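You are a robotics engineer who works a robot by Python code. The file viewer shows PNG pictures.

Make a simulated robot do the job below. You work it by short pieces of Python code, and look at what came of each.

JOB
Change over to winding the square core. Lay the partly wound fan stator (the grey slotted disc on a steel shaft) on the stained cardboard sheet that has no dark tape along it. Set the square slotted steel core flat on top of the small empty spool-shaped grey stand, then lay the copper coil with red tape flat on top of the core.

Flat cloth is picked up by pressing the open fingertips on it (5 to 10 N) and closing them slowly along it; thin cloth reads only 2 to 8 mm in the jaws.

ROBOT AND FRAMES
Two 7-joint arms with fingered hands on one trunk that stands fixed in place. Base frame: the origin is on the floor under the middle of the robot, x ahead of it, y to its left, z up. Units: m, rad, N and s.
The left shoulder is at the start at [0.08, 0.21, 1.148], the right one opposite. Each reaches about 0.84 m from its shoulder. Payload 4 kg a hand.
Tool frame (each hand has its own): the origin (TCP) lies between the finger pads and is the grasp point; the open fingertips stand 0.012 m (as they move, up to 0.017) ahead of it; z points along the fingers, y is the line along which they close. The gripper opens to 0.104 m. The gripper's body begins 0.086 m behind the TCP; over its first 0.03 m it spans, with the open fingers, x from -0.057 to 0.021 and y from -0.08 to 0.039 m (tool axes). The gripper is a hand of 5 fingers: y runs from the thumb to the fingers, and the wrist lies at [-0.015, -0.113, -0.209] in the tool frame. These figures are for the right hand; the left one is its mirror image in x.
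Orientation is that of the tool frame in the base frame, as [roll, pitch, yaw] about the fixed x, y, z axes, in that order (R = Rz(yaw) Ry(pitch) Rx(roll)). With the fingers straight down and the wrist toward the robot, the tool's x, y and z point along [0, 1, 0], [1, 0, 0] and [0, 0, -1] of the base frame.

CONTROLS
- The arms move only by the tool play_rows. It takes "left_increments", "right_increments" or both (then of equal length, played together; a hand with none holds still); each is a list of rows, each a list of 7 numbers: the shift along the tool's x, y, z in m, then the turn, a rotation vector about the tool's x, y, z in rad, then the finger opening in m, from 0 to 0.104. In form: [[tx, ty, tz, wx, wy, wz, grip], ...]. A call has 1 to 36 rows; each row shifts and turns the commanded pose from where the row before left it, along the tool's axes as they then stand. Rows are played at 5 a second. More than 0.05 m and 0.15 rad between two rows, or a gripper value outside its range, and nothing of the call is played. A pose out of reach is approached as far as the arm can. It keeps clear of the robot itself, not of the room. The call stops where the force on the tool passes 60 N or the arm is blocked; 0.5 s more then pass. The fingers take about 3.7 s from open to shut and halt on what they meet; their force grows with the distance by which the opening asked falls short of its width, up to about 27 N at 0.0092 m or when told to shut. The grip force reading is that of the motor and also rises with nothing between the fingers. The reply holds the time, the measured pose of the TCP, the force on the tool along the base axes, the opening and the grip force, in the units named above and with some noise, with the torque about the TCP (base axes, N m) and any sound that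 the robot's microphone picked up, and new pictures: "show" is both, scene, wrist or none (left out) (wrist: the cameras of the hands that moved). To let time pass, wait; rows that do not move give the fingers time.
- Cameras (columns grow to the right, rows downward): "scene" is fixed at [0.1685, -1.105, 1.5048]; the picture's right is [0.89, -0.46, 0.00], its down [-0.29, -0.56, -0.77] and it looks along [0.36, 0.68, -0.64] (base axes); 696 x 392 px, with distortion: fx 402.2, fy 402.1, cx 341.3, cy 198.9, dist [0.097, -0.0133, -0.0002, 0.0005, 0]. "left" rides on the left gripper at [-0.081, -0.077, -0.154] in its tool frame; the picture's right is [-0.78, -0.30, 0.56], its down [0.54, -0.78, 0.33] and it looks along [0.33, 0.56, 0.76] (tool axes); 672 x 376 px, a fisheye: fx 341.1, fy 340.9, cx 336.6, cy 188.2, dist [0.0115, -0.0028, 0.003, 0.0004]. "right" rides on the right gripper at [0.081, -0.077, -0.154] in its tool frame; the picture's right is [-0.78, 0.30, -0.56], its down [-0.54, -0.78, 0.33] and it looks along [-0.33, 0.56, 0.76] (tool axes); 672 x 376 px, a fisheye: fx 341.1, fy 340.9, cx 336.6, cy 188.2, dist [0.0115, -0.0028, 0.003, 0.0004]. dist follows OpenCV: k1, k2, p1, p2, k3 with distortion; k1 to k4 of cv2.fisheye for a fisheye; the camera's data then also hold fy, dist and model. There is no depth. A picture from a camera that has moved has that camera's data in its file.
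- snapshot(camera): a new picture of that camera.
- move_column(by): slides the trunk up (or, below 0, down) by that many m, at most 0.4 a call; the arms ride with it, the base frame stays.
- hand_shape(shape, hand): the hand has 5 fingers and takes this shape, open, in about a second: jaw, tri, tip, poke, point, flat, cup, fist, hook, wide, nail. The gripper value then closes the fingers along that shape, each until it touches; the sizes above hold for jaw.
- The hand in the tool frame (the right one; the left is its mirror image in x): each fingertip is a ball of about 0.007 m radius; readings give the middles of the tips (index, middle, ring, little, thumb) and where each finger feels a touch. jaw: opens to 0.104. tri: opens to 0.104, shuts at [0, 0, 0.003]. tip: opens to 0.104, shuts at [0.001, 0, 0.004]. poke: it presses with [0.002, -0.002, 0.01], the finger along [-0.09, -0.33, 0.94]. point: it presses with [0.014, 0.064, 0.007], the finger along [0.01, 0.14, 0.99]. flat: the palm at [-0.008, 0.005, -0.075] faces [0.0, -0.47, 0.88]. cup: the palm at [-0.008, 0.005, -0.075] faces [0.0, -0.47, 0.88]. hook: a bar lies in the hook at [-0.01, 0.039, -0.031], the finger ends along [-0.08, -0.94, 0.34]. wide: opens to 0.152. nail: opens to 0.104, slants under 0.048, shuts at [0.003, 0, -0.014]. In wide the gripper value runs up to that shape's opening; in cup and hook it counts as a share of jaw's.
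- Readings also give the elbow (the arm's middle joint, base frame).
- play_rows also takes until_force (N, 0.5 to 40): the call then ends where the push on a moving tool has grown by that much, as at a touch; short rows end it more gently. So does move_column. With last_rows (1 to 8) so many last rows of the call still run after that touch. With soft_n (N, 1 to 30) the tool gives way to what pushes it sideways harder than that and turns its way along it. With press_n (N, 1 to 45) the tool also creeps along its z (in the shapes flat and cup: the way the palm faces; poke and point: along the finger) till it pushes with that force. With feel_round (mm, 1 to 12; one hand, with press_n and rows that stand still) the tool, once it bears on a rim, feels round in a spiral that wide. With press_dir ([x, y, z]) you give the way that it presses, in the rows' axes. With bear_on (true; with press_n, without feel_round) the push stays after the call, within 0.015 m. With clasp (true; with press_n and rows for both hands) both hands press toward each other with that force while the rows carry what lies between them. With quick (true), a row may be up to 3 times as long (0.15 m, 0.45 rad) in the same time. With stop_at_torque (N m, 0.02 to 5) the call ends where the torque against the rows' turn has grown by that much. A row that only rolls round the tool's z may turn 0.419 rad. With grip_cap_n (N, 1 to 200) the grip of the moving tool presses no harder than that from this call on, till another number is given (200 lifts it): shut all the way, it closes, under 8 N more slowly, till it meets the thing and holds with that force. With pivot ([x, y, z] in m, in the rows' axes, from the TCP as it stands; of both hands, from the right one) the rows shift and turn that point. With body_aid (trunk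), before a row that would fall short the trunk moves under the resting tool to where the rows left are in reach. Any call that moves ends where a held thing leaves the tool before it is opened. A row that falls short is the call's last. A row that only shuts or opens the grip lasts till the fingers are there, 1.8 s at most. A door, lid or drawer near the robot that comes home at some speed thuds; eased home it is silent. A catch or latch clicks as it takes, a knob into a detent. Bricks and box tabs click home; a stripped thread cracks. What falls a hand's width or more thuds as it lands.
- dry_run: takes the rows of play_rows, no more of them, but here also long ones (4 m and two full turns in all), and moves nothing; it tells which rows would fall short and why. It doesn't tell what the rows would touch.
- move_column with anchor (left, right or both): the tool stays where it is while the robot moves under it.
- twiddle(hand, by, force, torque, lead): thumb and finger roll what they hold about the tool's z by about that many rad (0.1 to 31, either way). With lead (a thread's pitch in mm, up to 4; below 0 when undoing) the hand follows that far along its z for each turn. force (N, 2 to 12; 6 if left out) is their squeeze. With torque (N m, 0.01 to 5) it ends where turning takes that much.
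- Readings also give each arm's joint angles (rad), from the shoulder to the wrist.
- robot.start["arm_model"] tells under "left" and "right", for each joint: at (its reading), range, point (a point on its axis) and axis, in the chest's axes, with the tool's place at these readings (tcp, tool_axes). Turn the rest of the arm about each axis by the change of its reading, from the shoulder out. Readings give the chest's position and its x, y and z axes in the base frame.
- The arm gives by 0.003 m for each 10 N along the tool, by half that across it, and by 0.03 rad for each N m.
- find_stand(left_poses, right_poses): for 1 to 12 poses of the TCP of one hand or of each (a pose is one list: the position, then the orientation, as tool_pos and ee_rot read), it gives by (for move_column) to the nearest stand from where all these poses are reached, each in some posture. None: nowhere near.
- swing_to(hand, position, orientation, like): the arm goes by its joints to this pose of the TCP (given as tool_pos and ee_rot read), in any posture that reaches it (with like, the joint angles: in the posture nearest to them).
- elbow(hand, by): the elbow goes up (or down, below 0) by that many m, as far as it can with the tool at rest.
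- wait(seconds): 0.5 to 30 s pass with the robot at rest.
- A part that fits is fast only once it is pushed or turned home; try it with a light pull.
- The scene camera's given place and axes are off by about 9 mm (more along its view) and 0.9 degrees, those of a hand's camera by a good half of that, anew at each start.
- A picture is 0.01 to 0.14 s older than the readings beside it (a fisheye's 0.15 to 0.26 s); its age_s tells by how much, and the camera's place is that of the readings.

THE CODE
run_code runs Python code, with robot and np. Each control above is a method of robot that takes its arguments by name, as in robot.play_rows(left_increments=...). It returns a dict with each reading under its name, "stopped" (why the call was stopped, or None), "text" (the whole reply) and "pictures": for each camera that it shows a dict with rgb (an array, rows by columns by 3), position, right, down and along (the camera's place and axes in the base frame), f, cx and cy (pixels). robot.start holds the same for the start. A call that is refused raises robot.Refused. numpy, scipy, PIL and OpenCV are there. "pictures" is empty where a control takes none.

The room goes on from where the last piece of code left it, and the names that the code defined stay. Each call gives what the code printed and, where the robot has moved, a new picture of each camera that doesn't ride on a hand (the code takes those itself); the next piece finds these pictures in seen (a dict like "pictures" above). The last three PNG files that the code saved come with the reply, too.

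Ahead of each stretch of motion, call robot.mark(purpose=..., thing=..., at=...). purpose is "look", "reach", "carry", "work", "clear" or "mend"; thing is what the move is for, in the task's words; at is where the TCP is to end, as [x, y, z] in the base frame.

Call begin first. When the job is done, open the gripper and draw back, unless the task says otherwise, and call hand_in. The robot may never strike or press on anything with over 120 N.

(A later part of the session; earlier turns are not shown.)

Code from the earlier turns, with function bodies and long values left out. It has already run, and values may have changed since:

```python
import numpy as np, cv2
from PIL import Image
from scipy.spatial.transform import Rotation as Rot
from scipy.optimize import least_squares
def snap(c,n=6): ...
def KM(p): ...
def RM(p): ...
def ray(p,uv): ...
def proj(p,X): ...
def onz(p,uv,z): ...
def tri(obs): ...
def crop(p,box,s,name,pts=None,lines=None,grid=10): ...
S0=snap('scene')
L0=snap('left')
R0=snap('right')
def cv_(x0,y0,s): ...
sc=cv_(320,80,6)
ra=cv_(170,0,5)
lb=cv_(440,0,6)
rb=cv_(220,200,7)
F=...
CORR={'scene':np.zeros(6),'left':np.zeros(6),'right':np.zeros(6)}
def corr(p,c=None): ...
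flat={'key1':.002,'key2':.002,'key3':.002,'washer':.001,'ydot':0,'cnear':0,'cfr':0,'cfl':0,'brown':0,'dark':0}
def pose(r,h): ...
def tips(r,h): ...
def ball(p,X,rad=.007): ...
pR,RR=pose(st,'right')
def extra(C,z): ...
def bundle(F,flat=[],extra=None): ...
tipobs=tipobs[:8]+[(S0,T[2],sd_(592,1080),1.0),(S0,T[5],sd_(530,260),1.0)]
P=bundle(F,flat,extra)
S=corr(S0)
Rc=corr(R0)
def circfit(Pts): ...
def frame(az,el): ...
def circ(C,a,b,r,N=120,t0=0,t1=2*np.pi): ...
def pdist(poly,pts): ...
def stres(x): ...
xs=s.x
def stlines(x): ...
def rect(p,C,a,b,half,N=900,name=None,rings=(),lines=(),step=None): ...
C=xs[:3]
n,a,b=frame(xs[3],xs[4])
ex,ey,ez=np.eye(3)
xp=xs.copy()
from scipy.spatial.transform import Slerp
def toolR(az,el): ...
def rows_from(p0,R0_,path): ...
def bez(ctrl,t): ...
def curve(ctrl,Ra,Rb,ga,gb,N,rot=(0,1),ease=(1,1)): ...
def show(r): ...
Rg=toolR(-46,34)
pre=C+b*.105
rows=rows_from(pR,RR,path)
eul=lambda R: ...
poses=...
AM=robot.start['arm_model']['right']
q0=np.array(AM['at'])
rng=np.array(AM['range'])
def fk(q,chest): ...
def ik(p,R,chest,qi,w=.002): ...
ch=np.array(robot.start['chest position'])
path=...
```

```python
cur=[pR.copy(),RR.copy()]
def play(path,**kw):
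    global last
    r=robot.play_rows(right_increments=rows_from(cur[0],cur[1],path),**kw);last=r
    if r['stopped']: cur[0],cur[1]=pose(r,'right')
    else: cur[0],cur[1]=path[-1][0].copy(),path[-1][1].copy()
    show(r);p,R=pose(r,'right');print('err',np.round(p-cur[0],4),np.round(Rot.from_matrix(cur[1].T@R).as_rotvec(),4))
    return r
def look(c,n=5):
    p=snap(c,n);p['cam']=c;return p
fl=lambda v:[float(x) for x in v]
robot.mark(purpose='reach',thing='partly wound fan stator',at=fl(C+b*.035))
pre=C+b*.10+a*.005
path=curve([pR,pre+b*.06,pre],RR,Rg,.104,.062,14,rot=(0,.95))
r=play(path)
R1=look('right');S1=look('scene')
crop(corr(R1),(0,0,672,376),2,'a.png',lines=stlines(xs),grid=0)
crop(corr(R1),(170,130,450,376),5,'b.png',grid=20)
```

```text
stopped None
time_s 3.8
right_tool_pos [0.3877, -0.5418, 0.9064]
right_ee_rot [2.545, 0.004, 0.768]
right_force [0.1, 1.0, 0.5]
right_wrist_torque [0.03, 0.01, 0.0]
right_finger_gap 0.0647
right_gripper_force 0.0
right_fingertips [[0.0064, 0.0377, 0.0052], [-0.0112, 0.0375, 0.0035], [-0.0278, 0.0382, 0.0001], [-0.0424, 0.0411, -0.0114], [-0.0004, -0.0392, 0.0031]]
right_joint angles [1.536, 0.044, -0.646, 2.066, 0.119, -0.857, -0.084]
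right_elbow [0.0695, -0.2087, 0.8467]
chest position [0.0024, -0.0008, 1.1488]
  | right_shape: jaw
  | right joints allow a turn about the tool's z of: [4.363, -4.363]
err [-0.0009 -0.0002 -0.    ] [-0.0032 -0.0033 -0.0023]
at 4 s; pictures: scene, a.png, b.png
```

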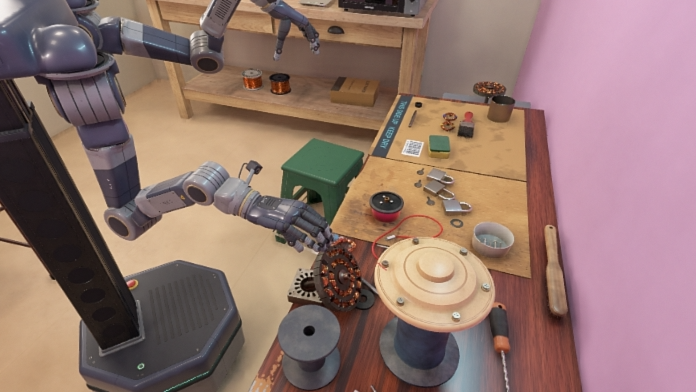

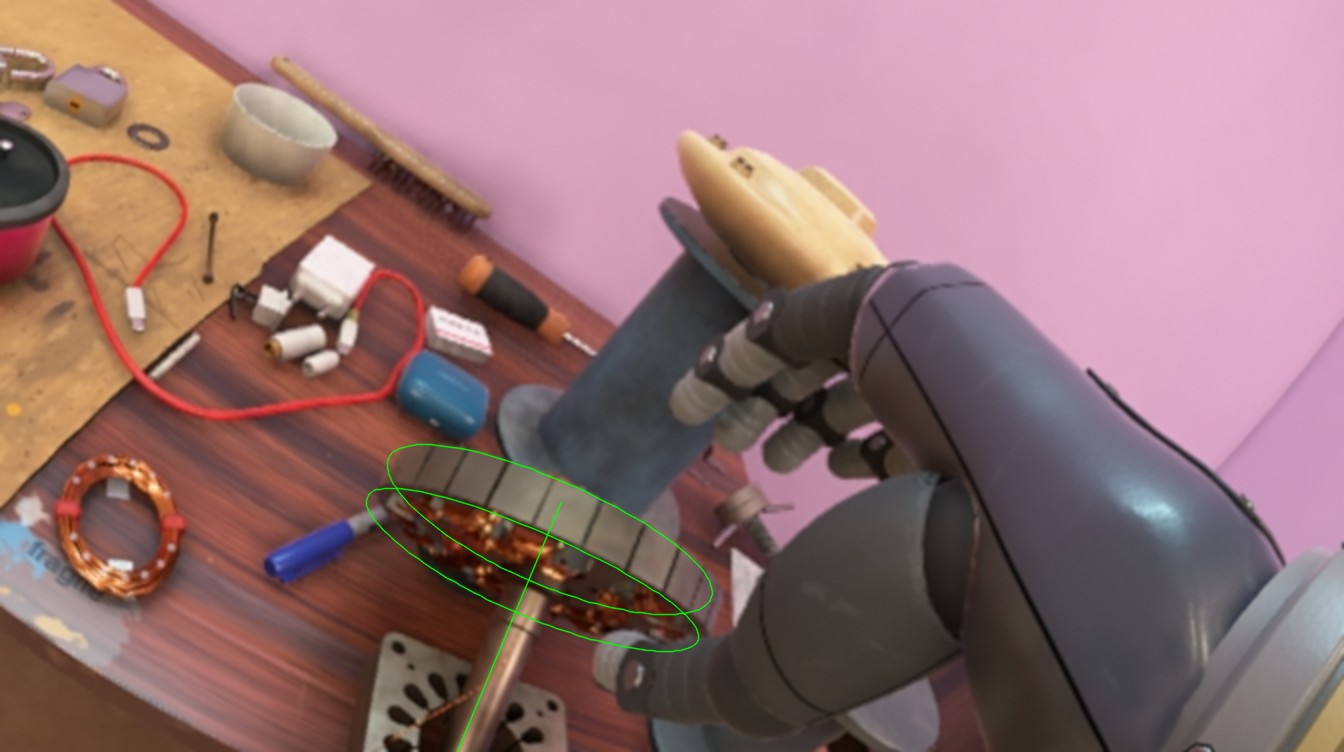

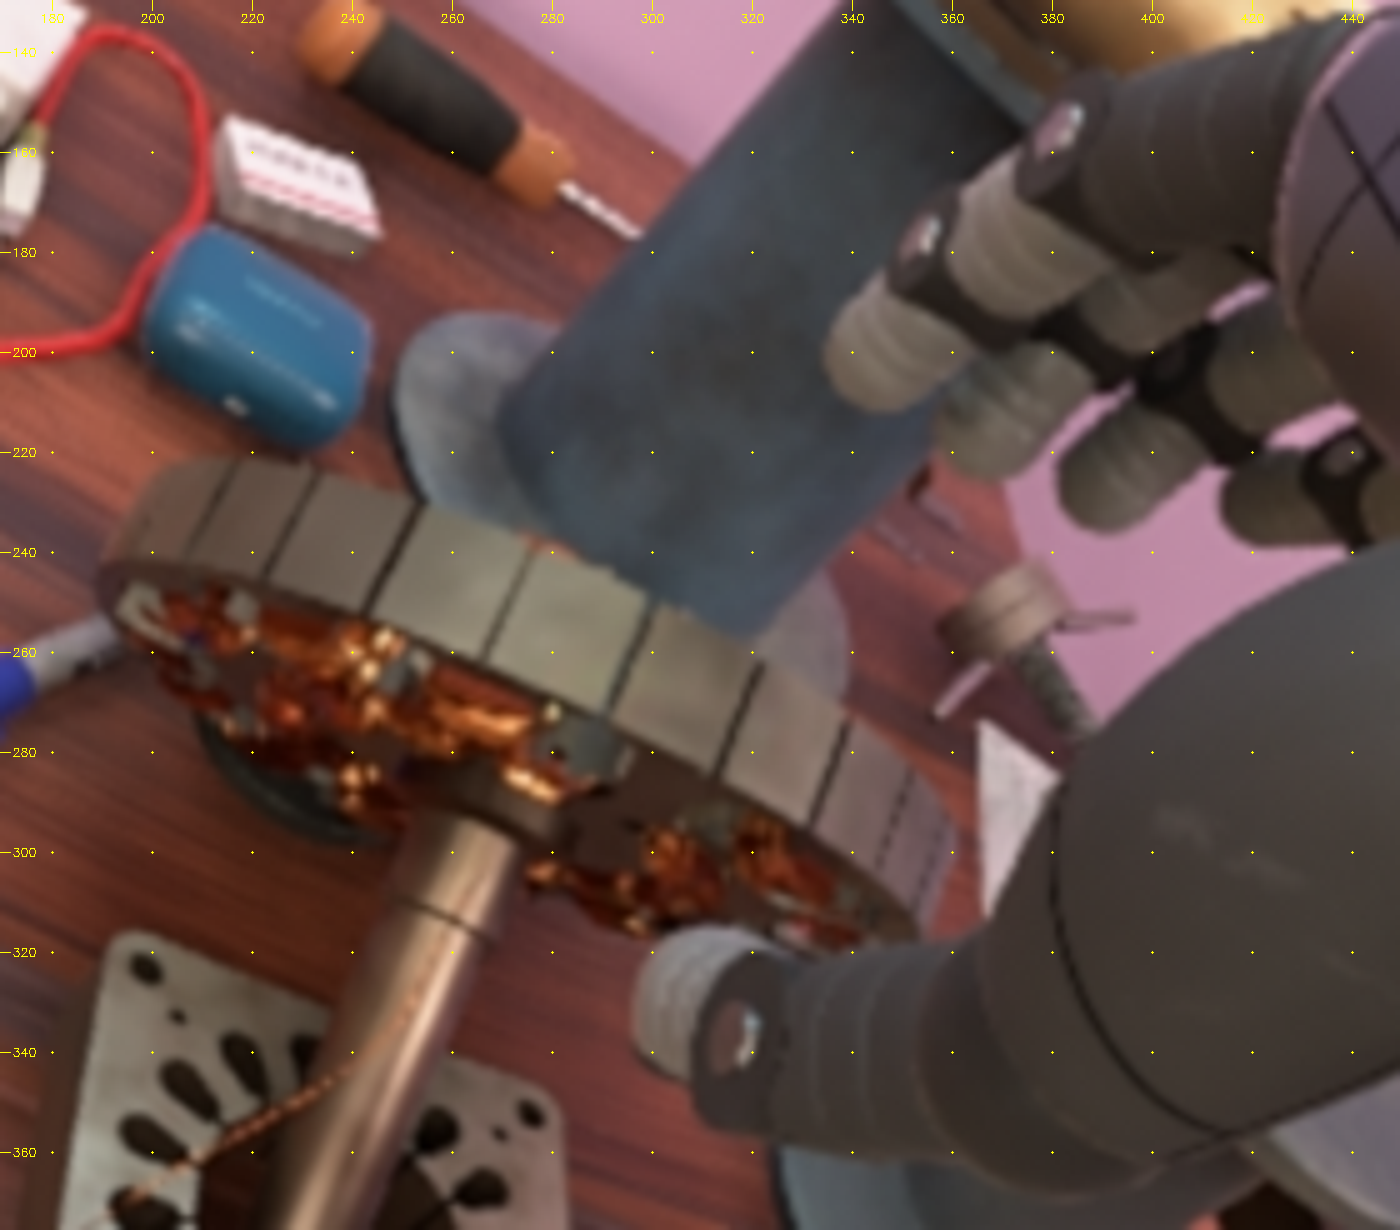

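```python
crop(corr(R1),(0,190,130,330),9,'a.png',grid=10)
crop(corr(R1),(0,10,240,220),6,'b.png',grid=20,pts=[P[k] for k in ['washer','key3','ydot','spat','s2']])
crop(corr(S1),(260,190,380,320),9,'c.png',lines=[ball(corr(S1),X) for X in tips(last,'right')])
```

```text
at 4 s; pictures: a.png, b.png, c.png
```

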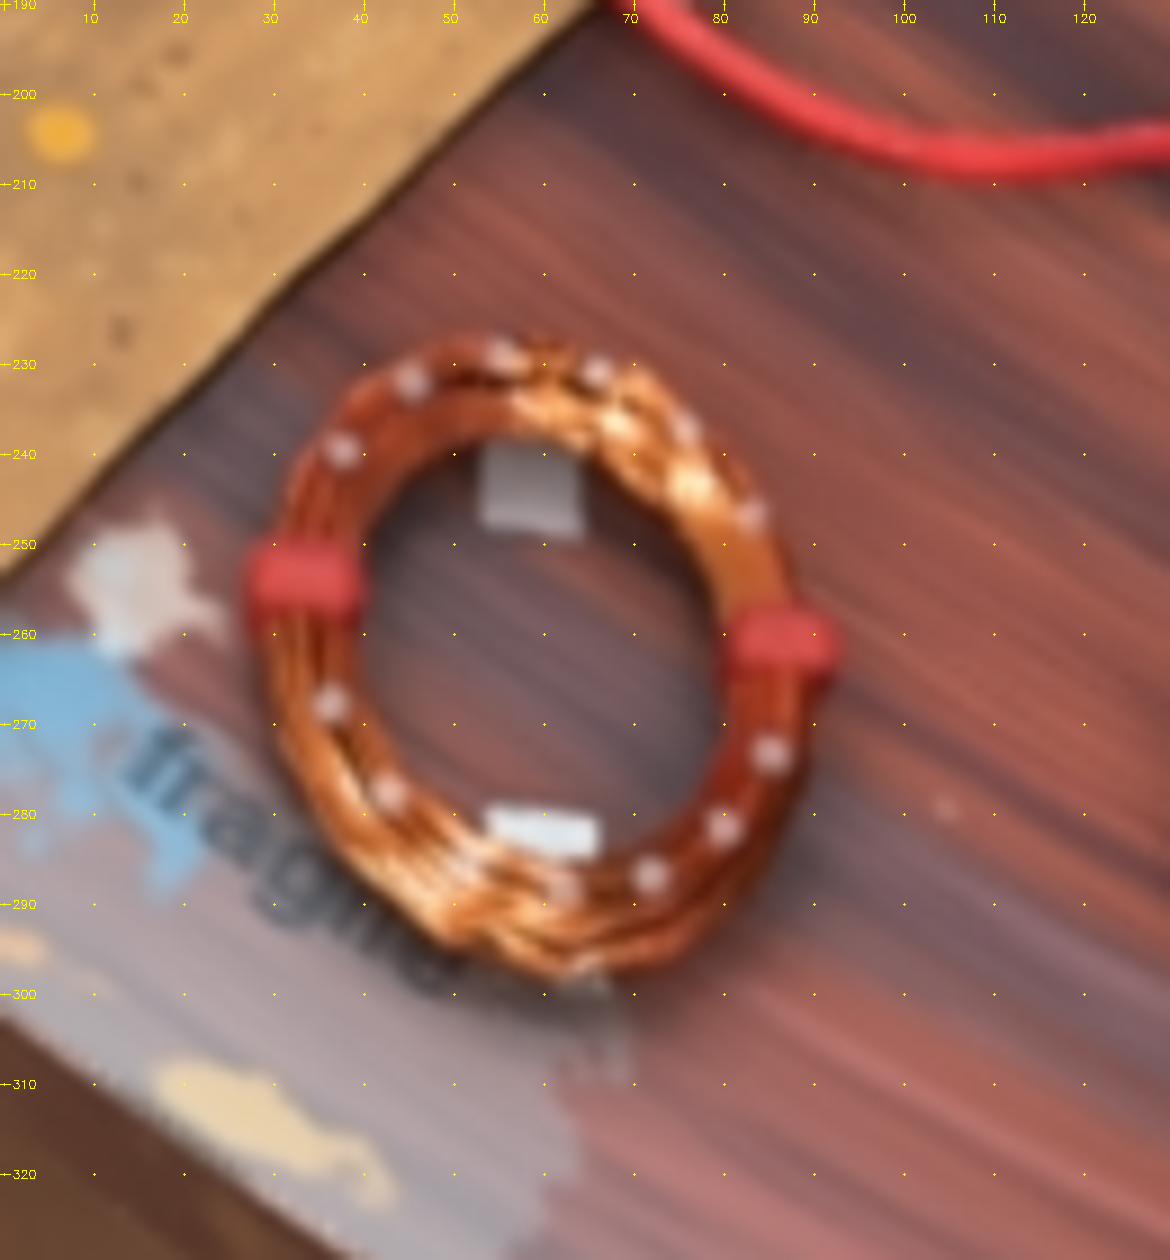

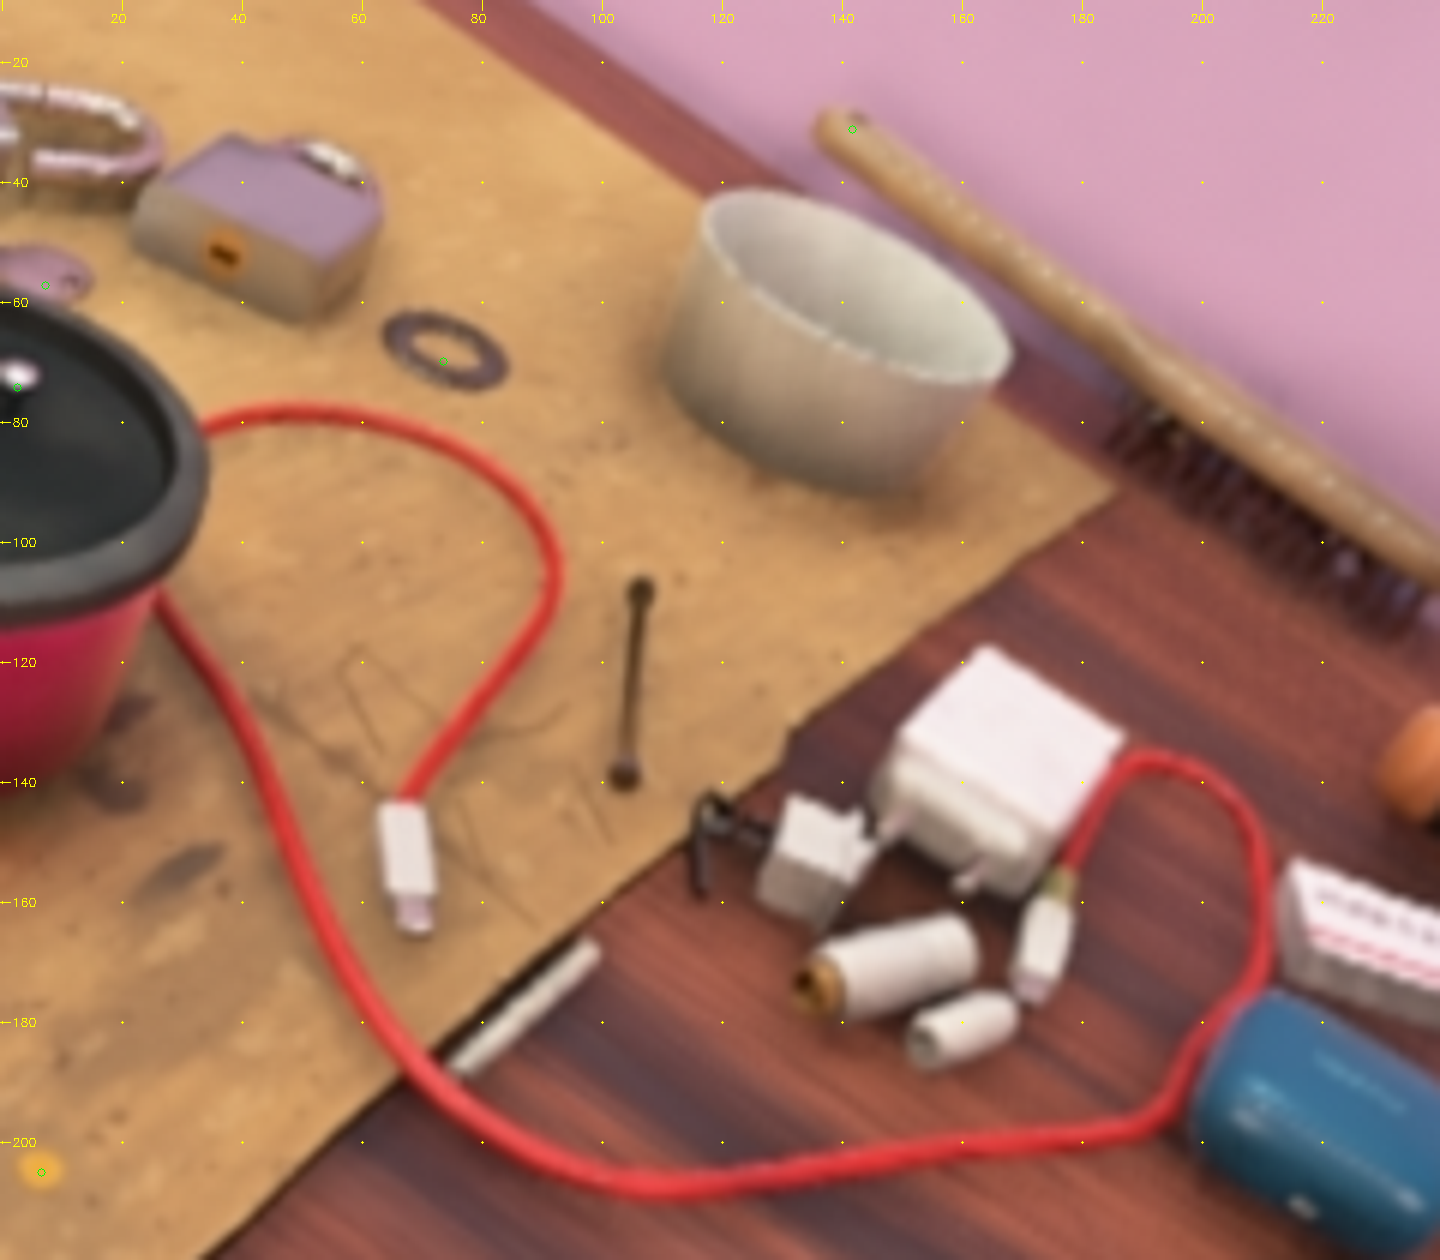

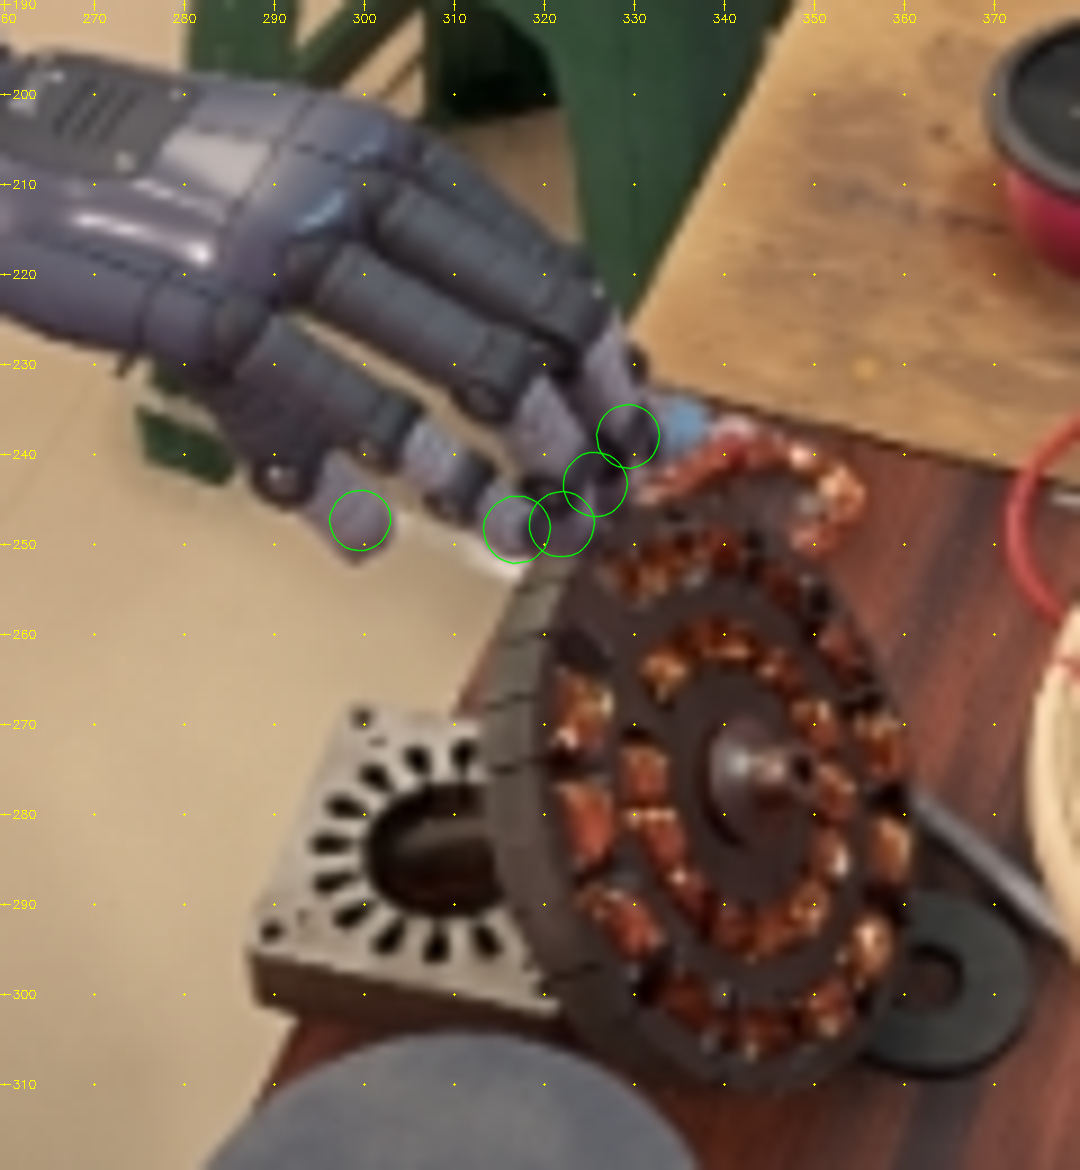

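```python
r1a=cv_(0,10,6);r1b=cv_(170,130,5);r1c=cv_(0,190,9);s1c=cv_(260,190,9)
F['washer'].append((R1,r1a(445,350)));F['ydot'].append((R1,r1c(60,133)));F['spat'].append((R1,r1a(857,118)));F['s2'].append((R1,r1a(18,375)))
F['cnr']=[(S0,sc(1266,1186)),(R1,r1a(1118,487))]
F['coreh2']=[(R0,rb(580,820)),(R1,r1b(145,968))]
F['coreh2s']=[(R0,rb(568,860)),(R1,r1b(178,1017))]
F['tape1']=[(R0,rb(261,199)),(R1,r1c(305,575))]
F['tape2']=[(R0,rb(421,344)),(R1,r1c(782,640))]
F['keyhole']=[(R0,ra(840,469)),(R1,r1a(224,254)),(L0,lb(959,144))]
flat['cnr']=0
T1=tips(last,'right')
tipobs+=[(R1,T1[0],r1b(878,358),1.2),(R1,T1[1],r1b(990,425),1.2),(R1,T1[2],r1b(1109,482),1.2),(S1,T1[4],s1c(354,523),.8),(S1,T1[3],s1c(512,526),.8)]
P=bundle(F,flat,extra)
print(np.round(extra(CORR,0),1))
for k in P: print(k,np.round(P[k],4),[np.round(proj(corr(p),P[k])-uv,1).tolist() for p,uv in F[k]])
S=corr(S0);Rc=corr(R0);R1c=corr(R1)
f1=[r1b(*q) for q in [(165,470),(240,460),(318,472),(420,500),(530,545),(652,600),(762,660),(846,722),(915,775),(955,825)]]
k1=[r1b(*q) for q in [(100,580),(185,562),(265,580),(365,612),(485,657),(607,715),(718,775),(808,828),(875,872),(915,915)]]
def stres2(x):
    C=x[:3];n,a,b=frame(x[3],x[4]);r,t,l1,l2=x[5:9]
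    f=circ(C+n*t/2,a,b,r);k=circ(C-n*t/2,a,b,r)
    ax=proj(R1c,C-np.outer(np.linspace(0,.12,20),n))
    return np.r_[stres(x),.5*pdist(proj(R1c,f),f1),.5*pdist(proj(R1c,k),k1),pdist(ax,[r1b(440,915),r1b(325,1215)])]
s=least_squares(stres2,xs,x_scale=[.01,.01,.01,.1,.1,.01,.01,.01,.01]);xs=s.x
print(np.round(xs,4),np.degrees(xs[3:5]),s.cost)
Ls=stlines(xs);print('lowest',Ls[1][:,2].min(),'ends',Ls[2])
C=xs[:3];n,a,b=frame(xs[3],xs[4])
crop(R1c,(170,200,400,376),6,'a.png',lines=Ls+[circ(C-n*.018,a,b,.014),circ(C-n*.032,a,b,.0085),circ(C-n*.014,a,b,.036)],grid=0)
```

```text
scene [ 0.0007 -0.0006  0.0239  0.011  -0.0105 -0.0068] [0.0029 0.0026 0.0039 0.0028 0.003  0.0017]
left [ 0.003   0.0027 -0.0065  0.0004 -0.0001  0.0047] [0.0009 0.0008 0.0014 0.0032 0.0033 0.0017]
right [-0.0032 -0.0066  0.0098 -0.0092  0.0082 -0.0087] [0.0006 0.0004 0.0005 0.0014 0.0022 0.0018]
z card 0.7634871912801445 0.0012810675792853108 cost 31.826694601011297
[ 1.   0.1  1.6 -0.6  2.   1.  -1.1 -0.5 -0.2 -0.8 -0.4 -0.5 -0.5  0.7
  0.7  0.3 -0.4  0.3  0.9  0.4 -1.9 -0.6 -1.   0.4 -1.6  0.1  1.   0.
  0.7  0.9  0.5  1.   0.9  0.9]
key1 [ 0.8604 -0.2764  0.7655] [[-0.0, 0.4], [0.1, -0.4], [0.1, 0.1]]
key2 [ 0.8168 -0.3265  0.7654] [[0.1, 0.1], [-0.0, -0.3], [0.2, 0.0]]
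key3 [ 0.7995 -0.4116  0.7653] [[-0.1, 0.1], [0.1, -0.2], [0.1, 0.0]]
washer [ 0.809  -0.5122  0.7648] [[-0.0, -0.1], [-0.0, 0.1], [-0.2, -0.1], [0.0, 0.2]]
brass [ 0.6616 -0.3935  0.8181] [[-0.1, -0.1], [0.1, 0.1], [-0.1, 0.0]]
s1 [ 0.6643 -0.3756  0.8116] [[0.1, -0.2], [-0.0, 0.2], [-0.1, -0.0]]
s2 [ 0.6708 -0.4034  0.8123] [[-0.0, -0.2], [-0.0, -0.1], [-0.0, 0.0], [0.1, 0.1]]
s3 [ 0.6433 -0.3952  0.8119] [[-0.2, -0.0], [0.2, 0.0], [-0.1, 0.1]]
ydot [ 0.5577 -0.4173  0.7634] [[0.0, -0.1], [-0.3, -0.1], [0.2, -0.0]]
cnear [ 0.4927 -0.3831  0.763 ] [[-0.6, -0.3], [0.3, -0.1]]
cfr [ 1.1107 -0.4586  0.7636] [[0.1, 0.0], [-0.1, 0.0]]
cfl [ 0.77   -0.1207  0.7631] [[-0.3, -0.1], [-0.0, -0.2], [0.2, -0.1]]
brown [ 0.7227 -0.2747  0.7635] [[0.1, -0.1], [-0.0, 0.0], [-0.0, 0.1]]
dark [ 0.6295 -0.3336  0.7637] [[0.2, 0.1], [0.0, -0.0], [-0.0, 0.1]]
spat [ 0.9713 -0.6542  0.8005] [[0.0, -0.2], [0.1, 0.0], [-0.1, 0.2]]
coreh1 [ 0.3714 -0.4909  0.7824] [[0.1, -0.0], [-0.0, 0.0]]
cnr [ 0.8381 -0.7317  0.7641] [[0.1, 0.1], [-0.3, 0.2]]
coreh2 [ 0.4222 -0.5354  0.7833] [[0.0, 0.1], [-0.1, -0.0]]
coreh2s [ 0.4136 -0.5364  0.7828] [[0.0, 0.6], [-0.2, -0.2]]
tape1 [ 0.5047 -0.4323  0.7716] [[0.1, 0.0], [-0.1, 0.0]]
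tape2 [ 0.4963 -0.4737  0.7706] [[-0.1, -0.1], [0.1, -0.0]]
keyhole [ 0.8119 -0.4519  0.7735] [[-0.2, 0.1], [-0.0, 0.0], [0.0, -0.2]]
[ 0.4232 -0.5866  0.8266 -0.7921  0.6278  0.0685  0.0159  0.0281  0.0972] [-45.38181209  35.97271119] 5.966449447296998
lowest 0.7665019528391583 ends [[ 0.43916722 -0.60279719  0.84312203]
 [ 0.36795218 -0.53062663  0.76953078]]
at 4 s; pictures: a.png
```

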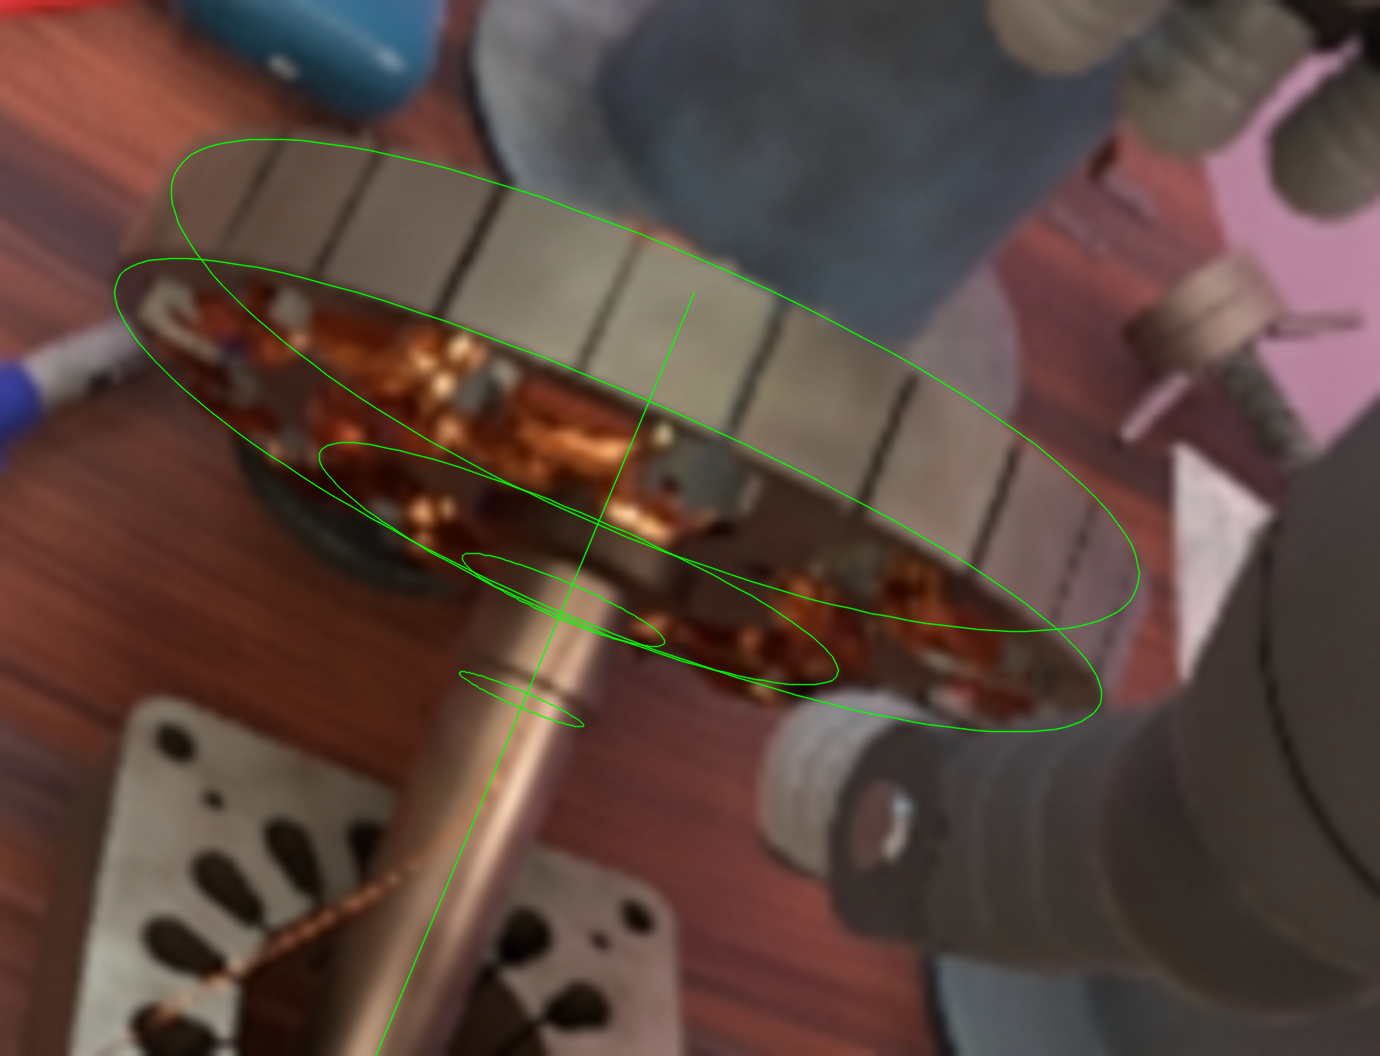

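```python
Rg=toolR(-45.5,35.3);a,n,b=Rg[:,0],Rg[:,1],-Rg[:,2]
C=np.array([.4235,-.587,.8252]);G=C+b*.031+a*.002
robot.mark(purpose='reach',thing='partly wound fan stator',at=fl(G))
path=curve([cur[0],G+b*.04,G],cur[1],Rg,.062,.044,8,rot=(0,.5))
path+=[(G,Rg,0.0)]*3
r=play(path)
R2=look('right');S2=look('scene')
crop(corr(R2),(0,0,672,376),2,'a.png',lines=stlines(xs),grid=0)
crop(corr(S2),(260,200,380,330),8,'b.png',lines=stlines(xs))
```

```text
stopped None
time_s 7.8
right_tool_pos [0.4122, -0.5726, 0.8513]
right_ee_rot [2.525, 0.009, 0.778]
right_force [-0.6, -1.1, 2.2]
right_wrist_torque [-0.06, 0.1, 0.15]
right_finger_gap 0.0173
right_gripper_force 27.2
right_fingertips [[0.0064, 0.0156, 0.0045], [-0.0094, 0.0167, 0.004], [-0.0273, 0.0159, -0.0001], [-0.0428, 0.0137, -0.0119], [0.0004, -0.0197, 0.0024]]
right_joint angles [1.513, 0.073, -0.634, 1.82, 0.164, -0.62, -0.127]
right_elbow [0.0679, -0.2164, 0.8468]
chest position [0.0022, -0.0009, 1.1488]
  | right_mean force: [0.03, -0.95, 1.25]
  | right_shape: jaw
  | right_touch: [[0.0063, 0.0108, 0.0031], [-0.0096, 0.0117, 0.0046], [-0.0269, 0.0105, 0.0007], [-0.0436, 0.0105, -0.0118], [0.0004, -0.0159, 0.003]]
  | right joints allow a turn about the tool's z of: [4.363, -4.538]
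err [-0.0002  0.0002  0.0008] [-0.0005 -0.0066 -0.0063]
at 8 s; pictures: scene, a.png, b.png
```

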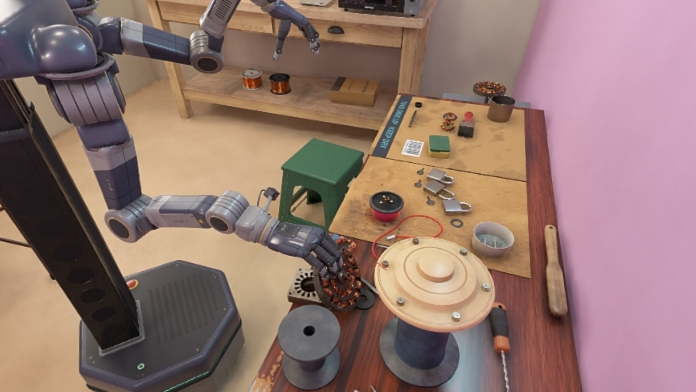

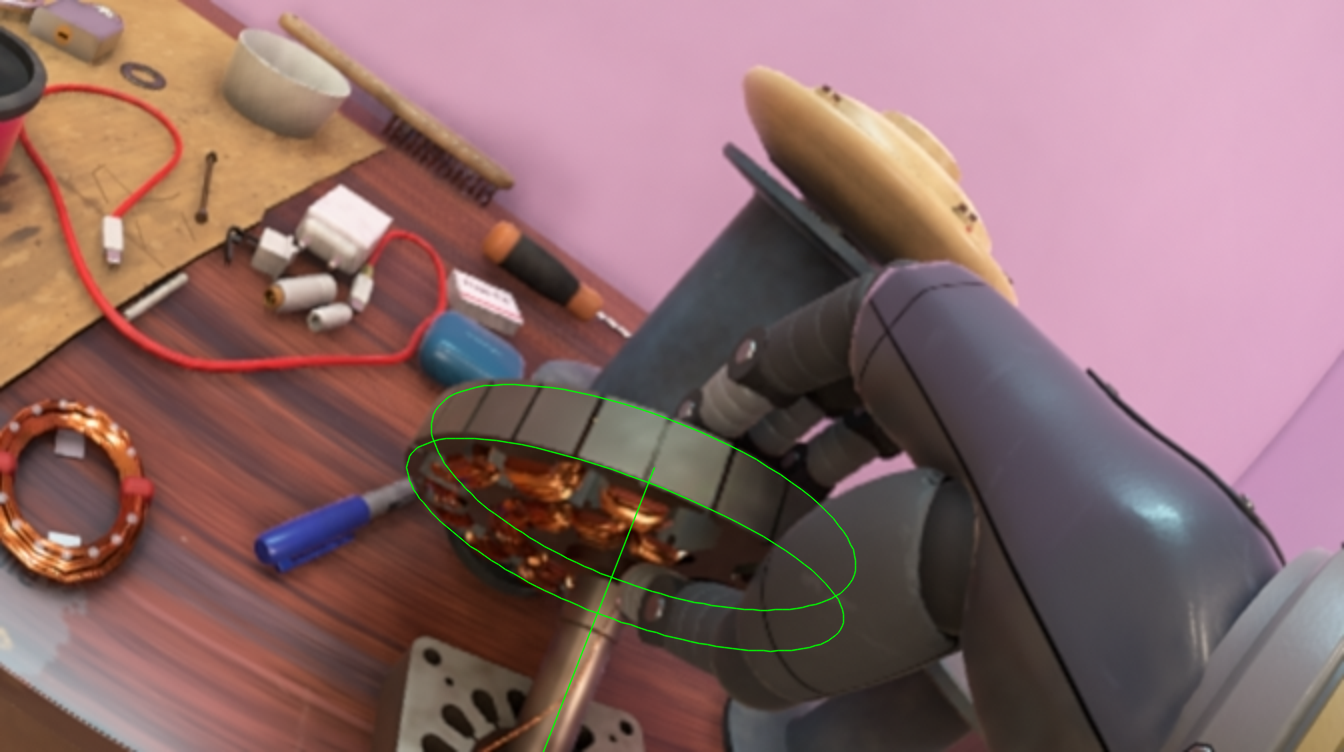

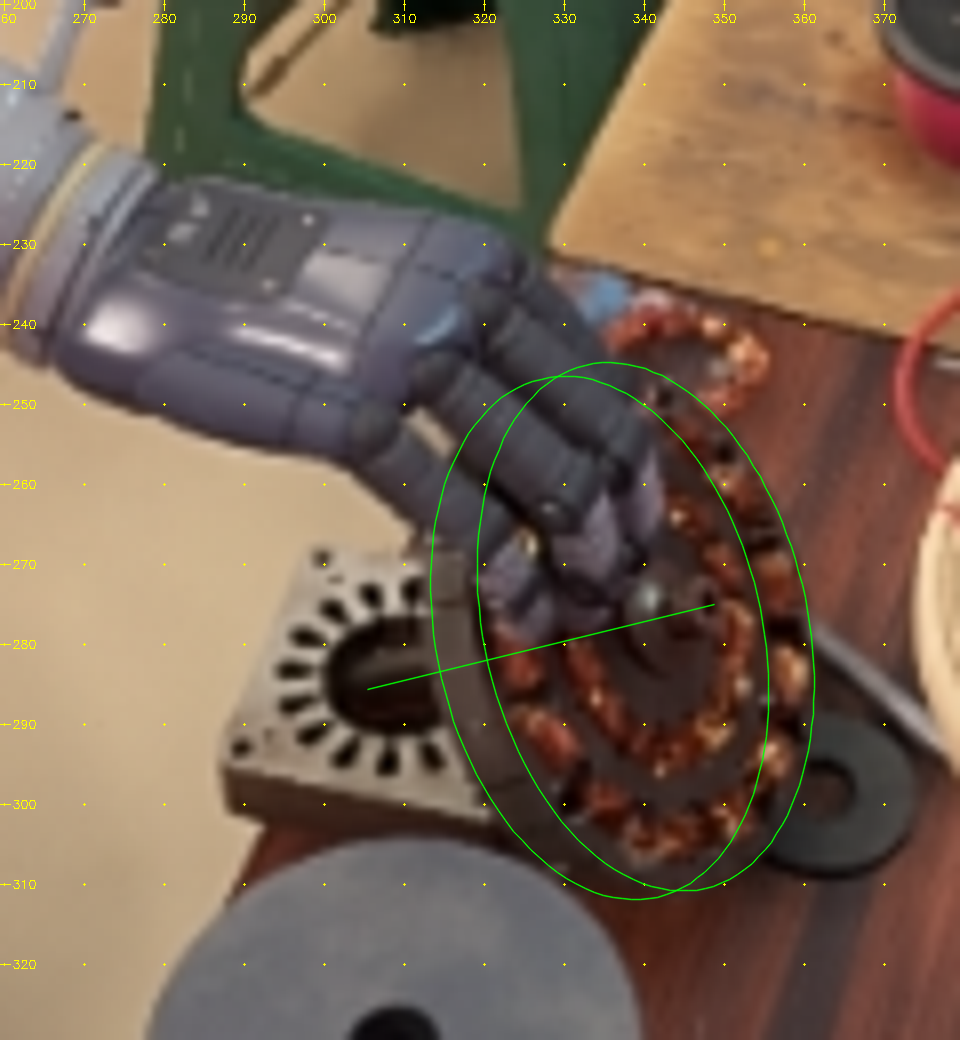

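```python
robot.mark(purpose='carry',thing='partly wound fan stator',at=[.745,-.262,.853])
h=np.array([n[0],n[1],0]);h/=np.linalg.norm(h)
U=G+h*.008+ez*.055
path=curve([G,G+h*.008+ez*.02,U],Rg,Rg,0,0,9)
r=play(path)
R3=look('right');S3=look('scene')
x3=xs.copy();x3[:3]+=U-G
crop(corr(R3),(0,0,672,376),2,'a.png',lines=stlines(x3),grid=0)
crop(corr(S3),(260,190,380,320),8,'b.png',lines=stlines(x3))
```

```text
stopped None
time_s 11.1
right_tool_pos [0.417, -0.5777, 0.9053]
right_ee_rot [2.535, -0.001, 0.776]
right_force [0.5, -0.6, -15.5]
right_wrist_torque [0.11, 0.08, 0.03]
right_finger_gap 0.0129
right_gripper_force 27.0
right_fingertips [[0.0047, 0.0152, 0.0039], [-0.0127, 0.0129, 0.0037], [-0.0269, 0.0112, -0.0006], [-0.0417, 0.0111, -0.0128], [0.0031, -0.022, 0.0028]]
right_joint angles [1.457, 0.206, -0.613, 1.913, 0.129, -0.82, 0.009]
right_elbow [0.0722, -0.254, 0.8524]
chest position [0.0037, -0.003, 1.1473]
  | right_shape: jaw
  | right_touch: [[0.0043, 0.0106, 0.0039], [-0.0109, 0.0077, 0.0041], [-0.0284, 0.0066, -0.0045], -, [0.0026, -0.0171, 0.0035]]
  | right joints allow a turn about the tool's z of: [4.014, -4.189]
err [-0.001   0.0008 -0.0002] [0.0095 0.0004 0.0011]
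at 11 s; pictures: scene, a.png, b.png
```

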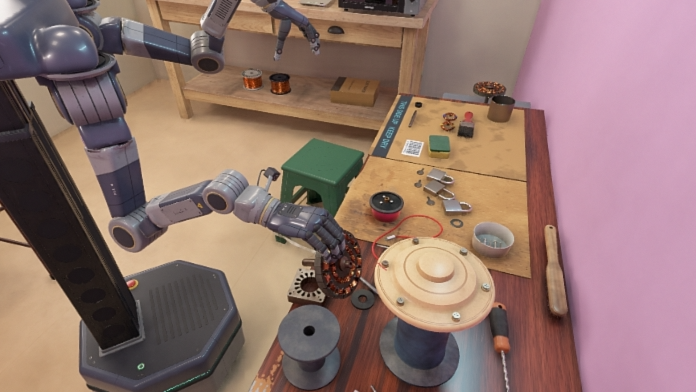

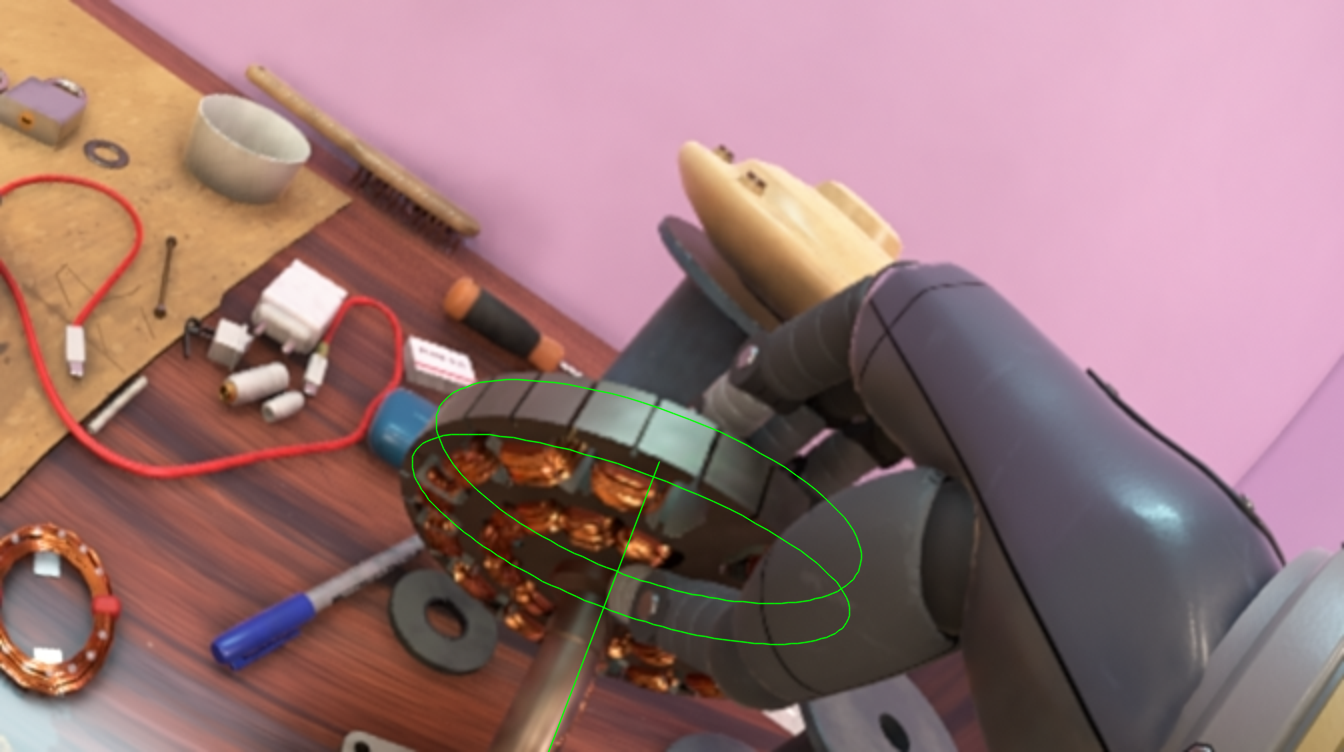

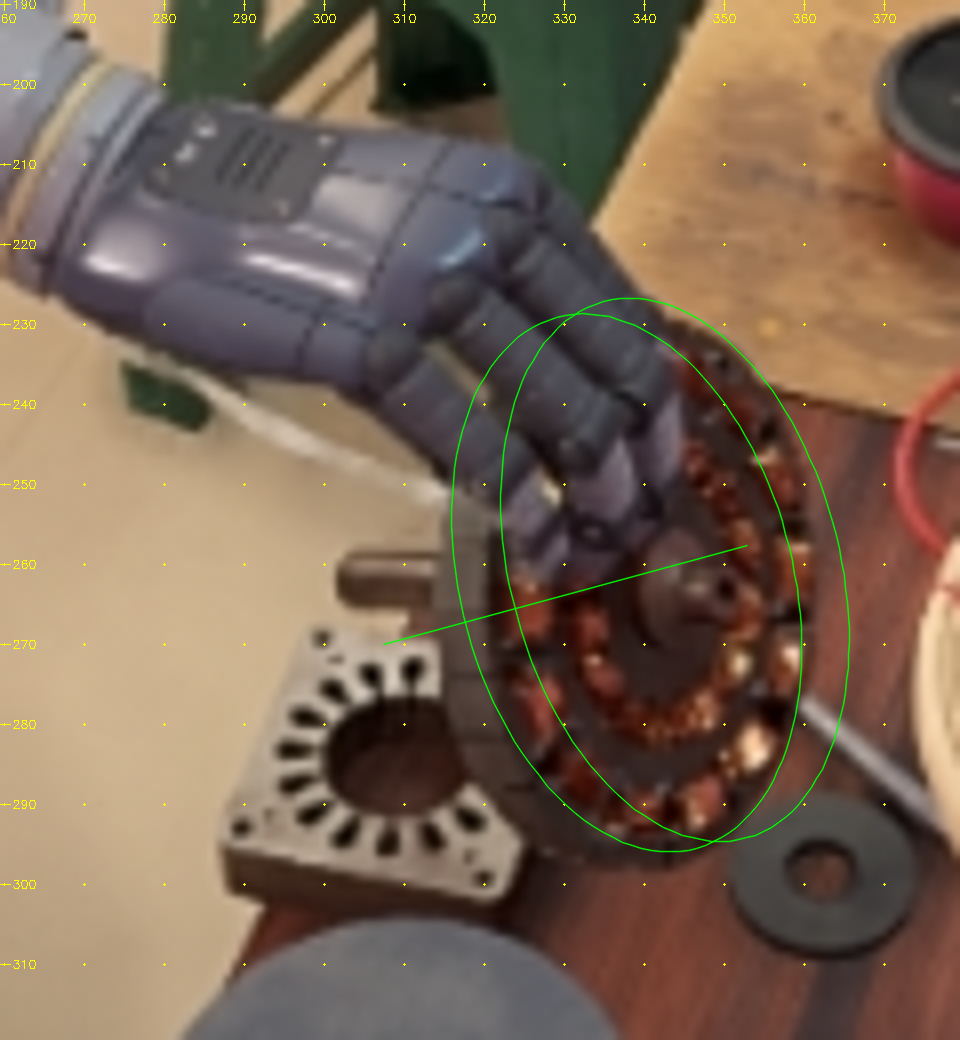

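```python
crop(corr(S3),(290,215,380,305),12,'a.png')
crop(corr(R3),(180,170,420,376),6,'b.png',grid=20)
```

```text
at 11 s; pictures: a.png, b.png
```

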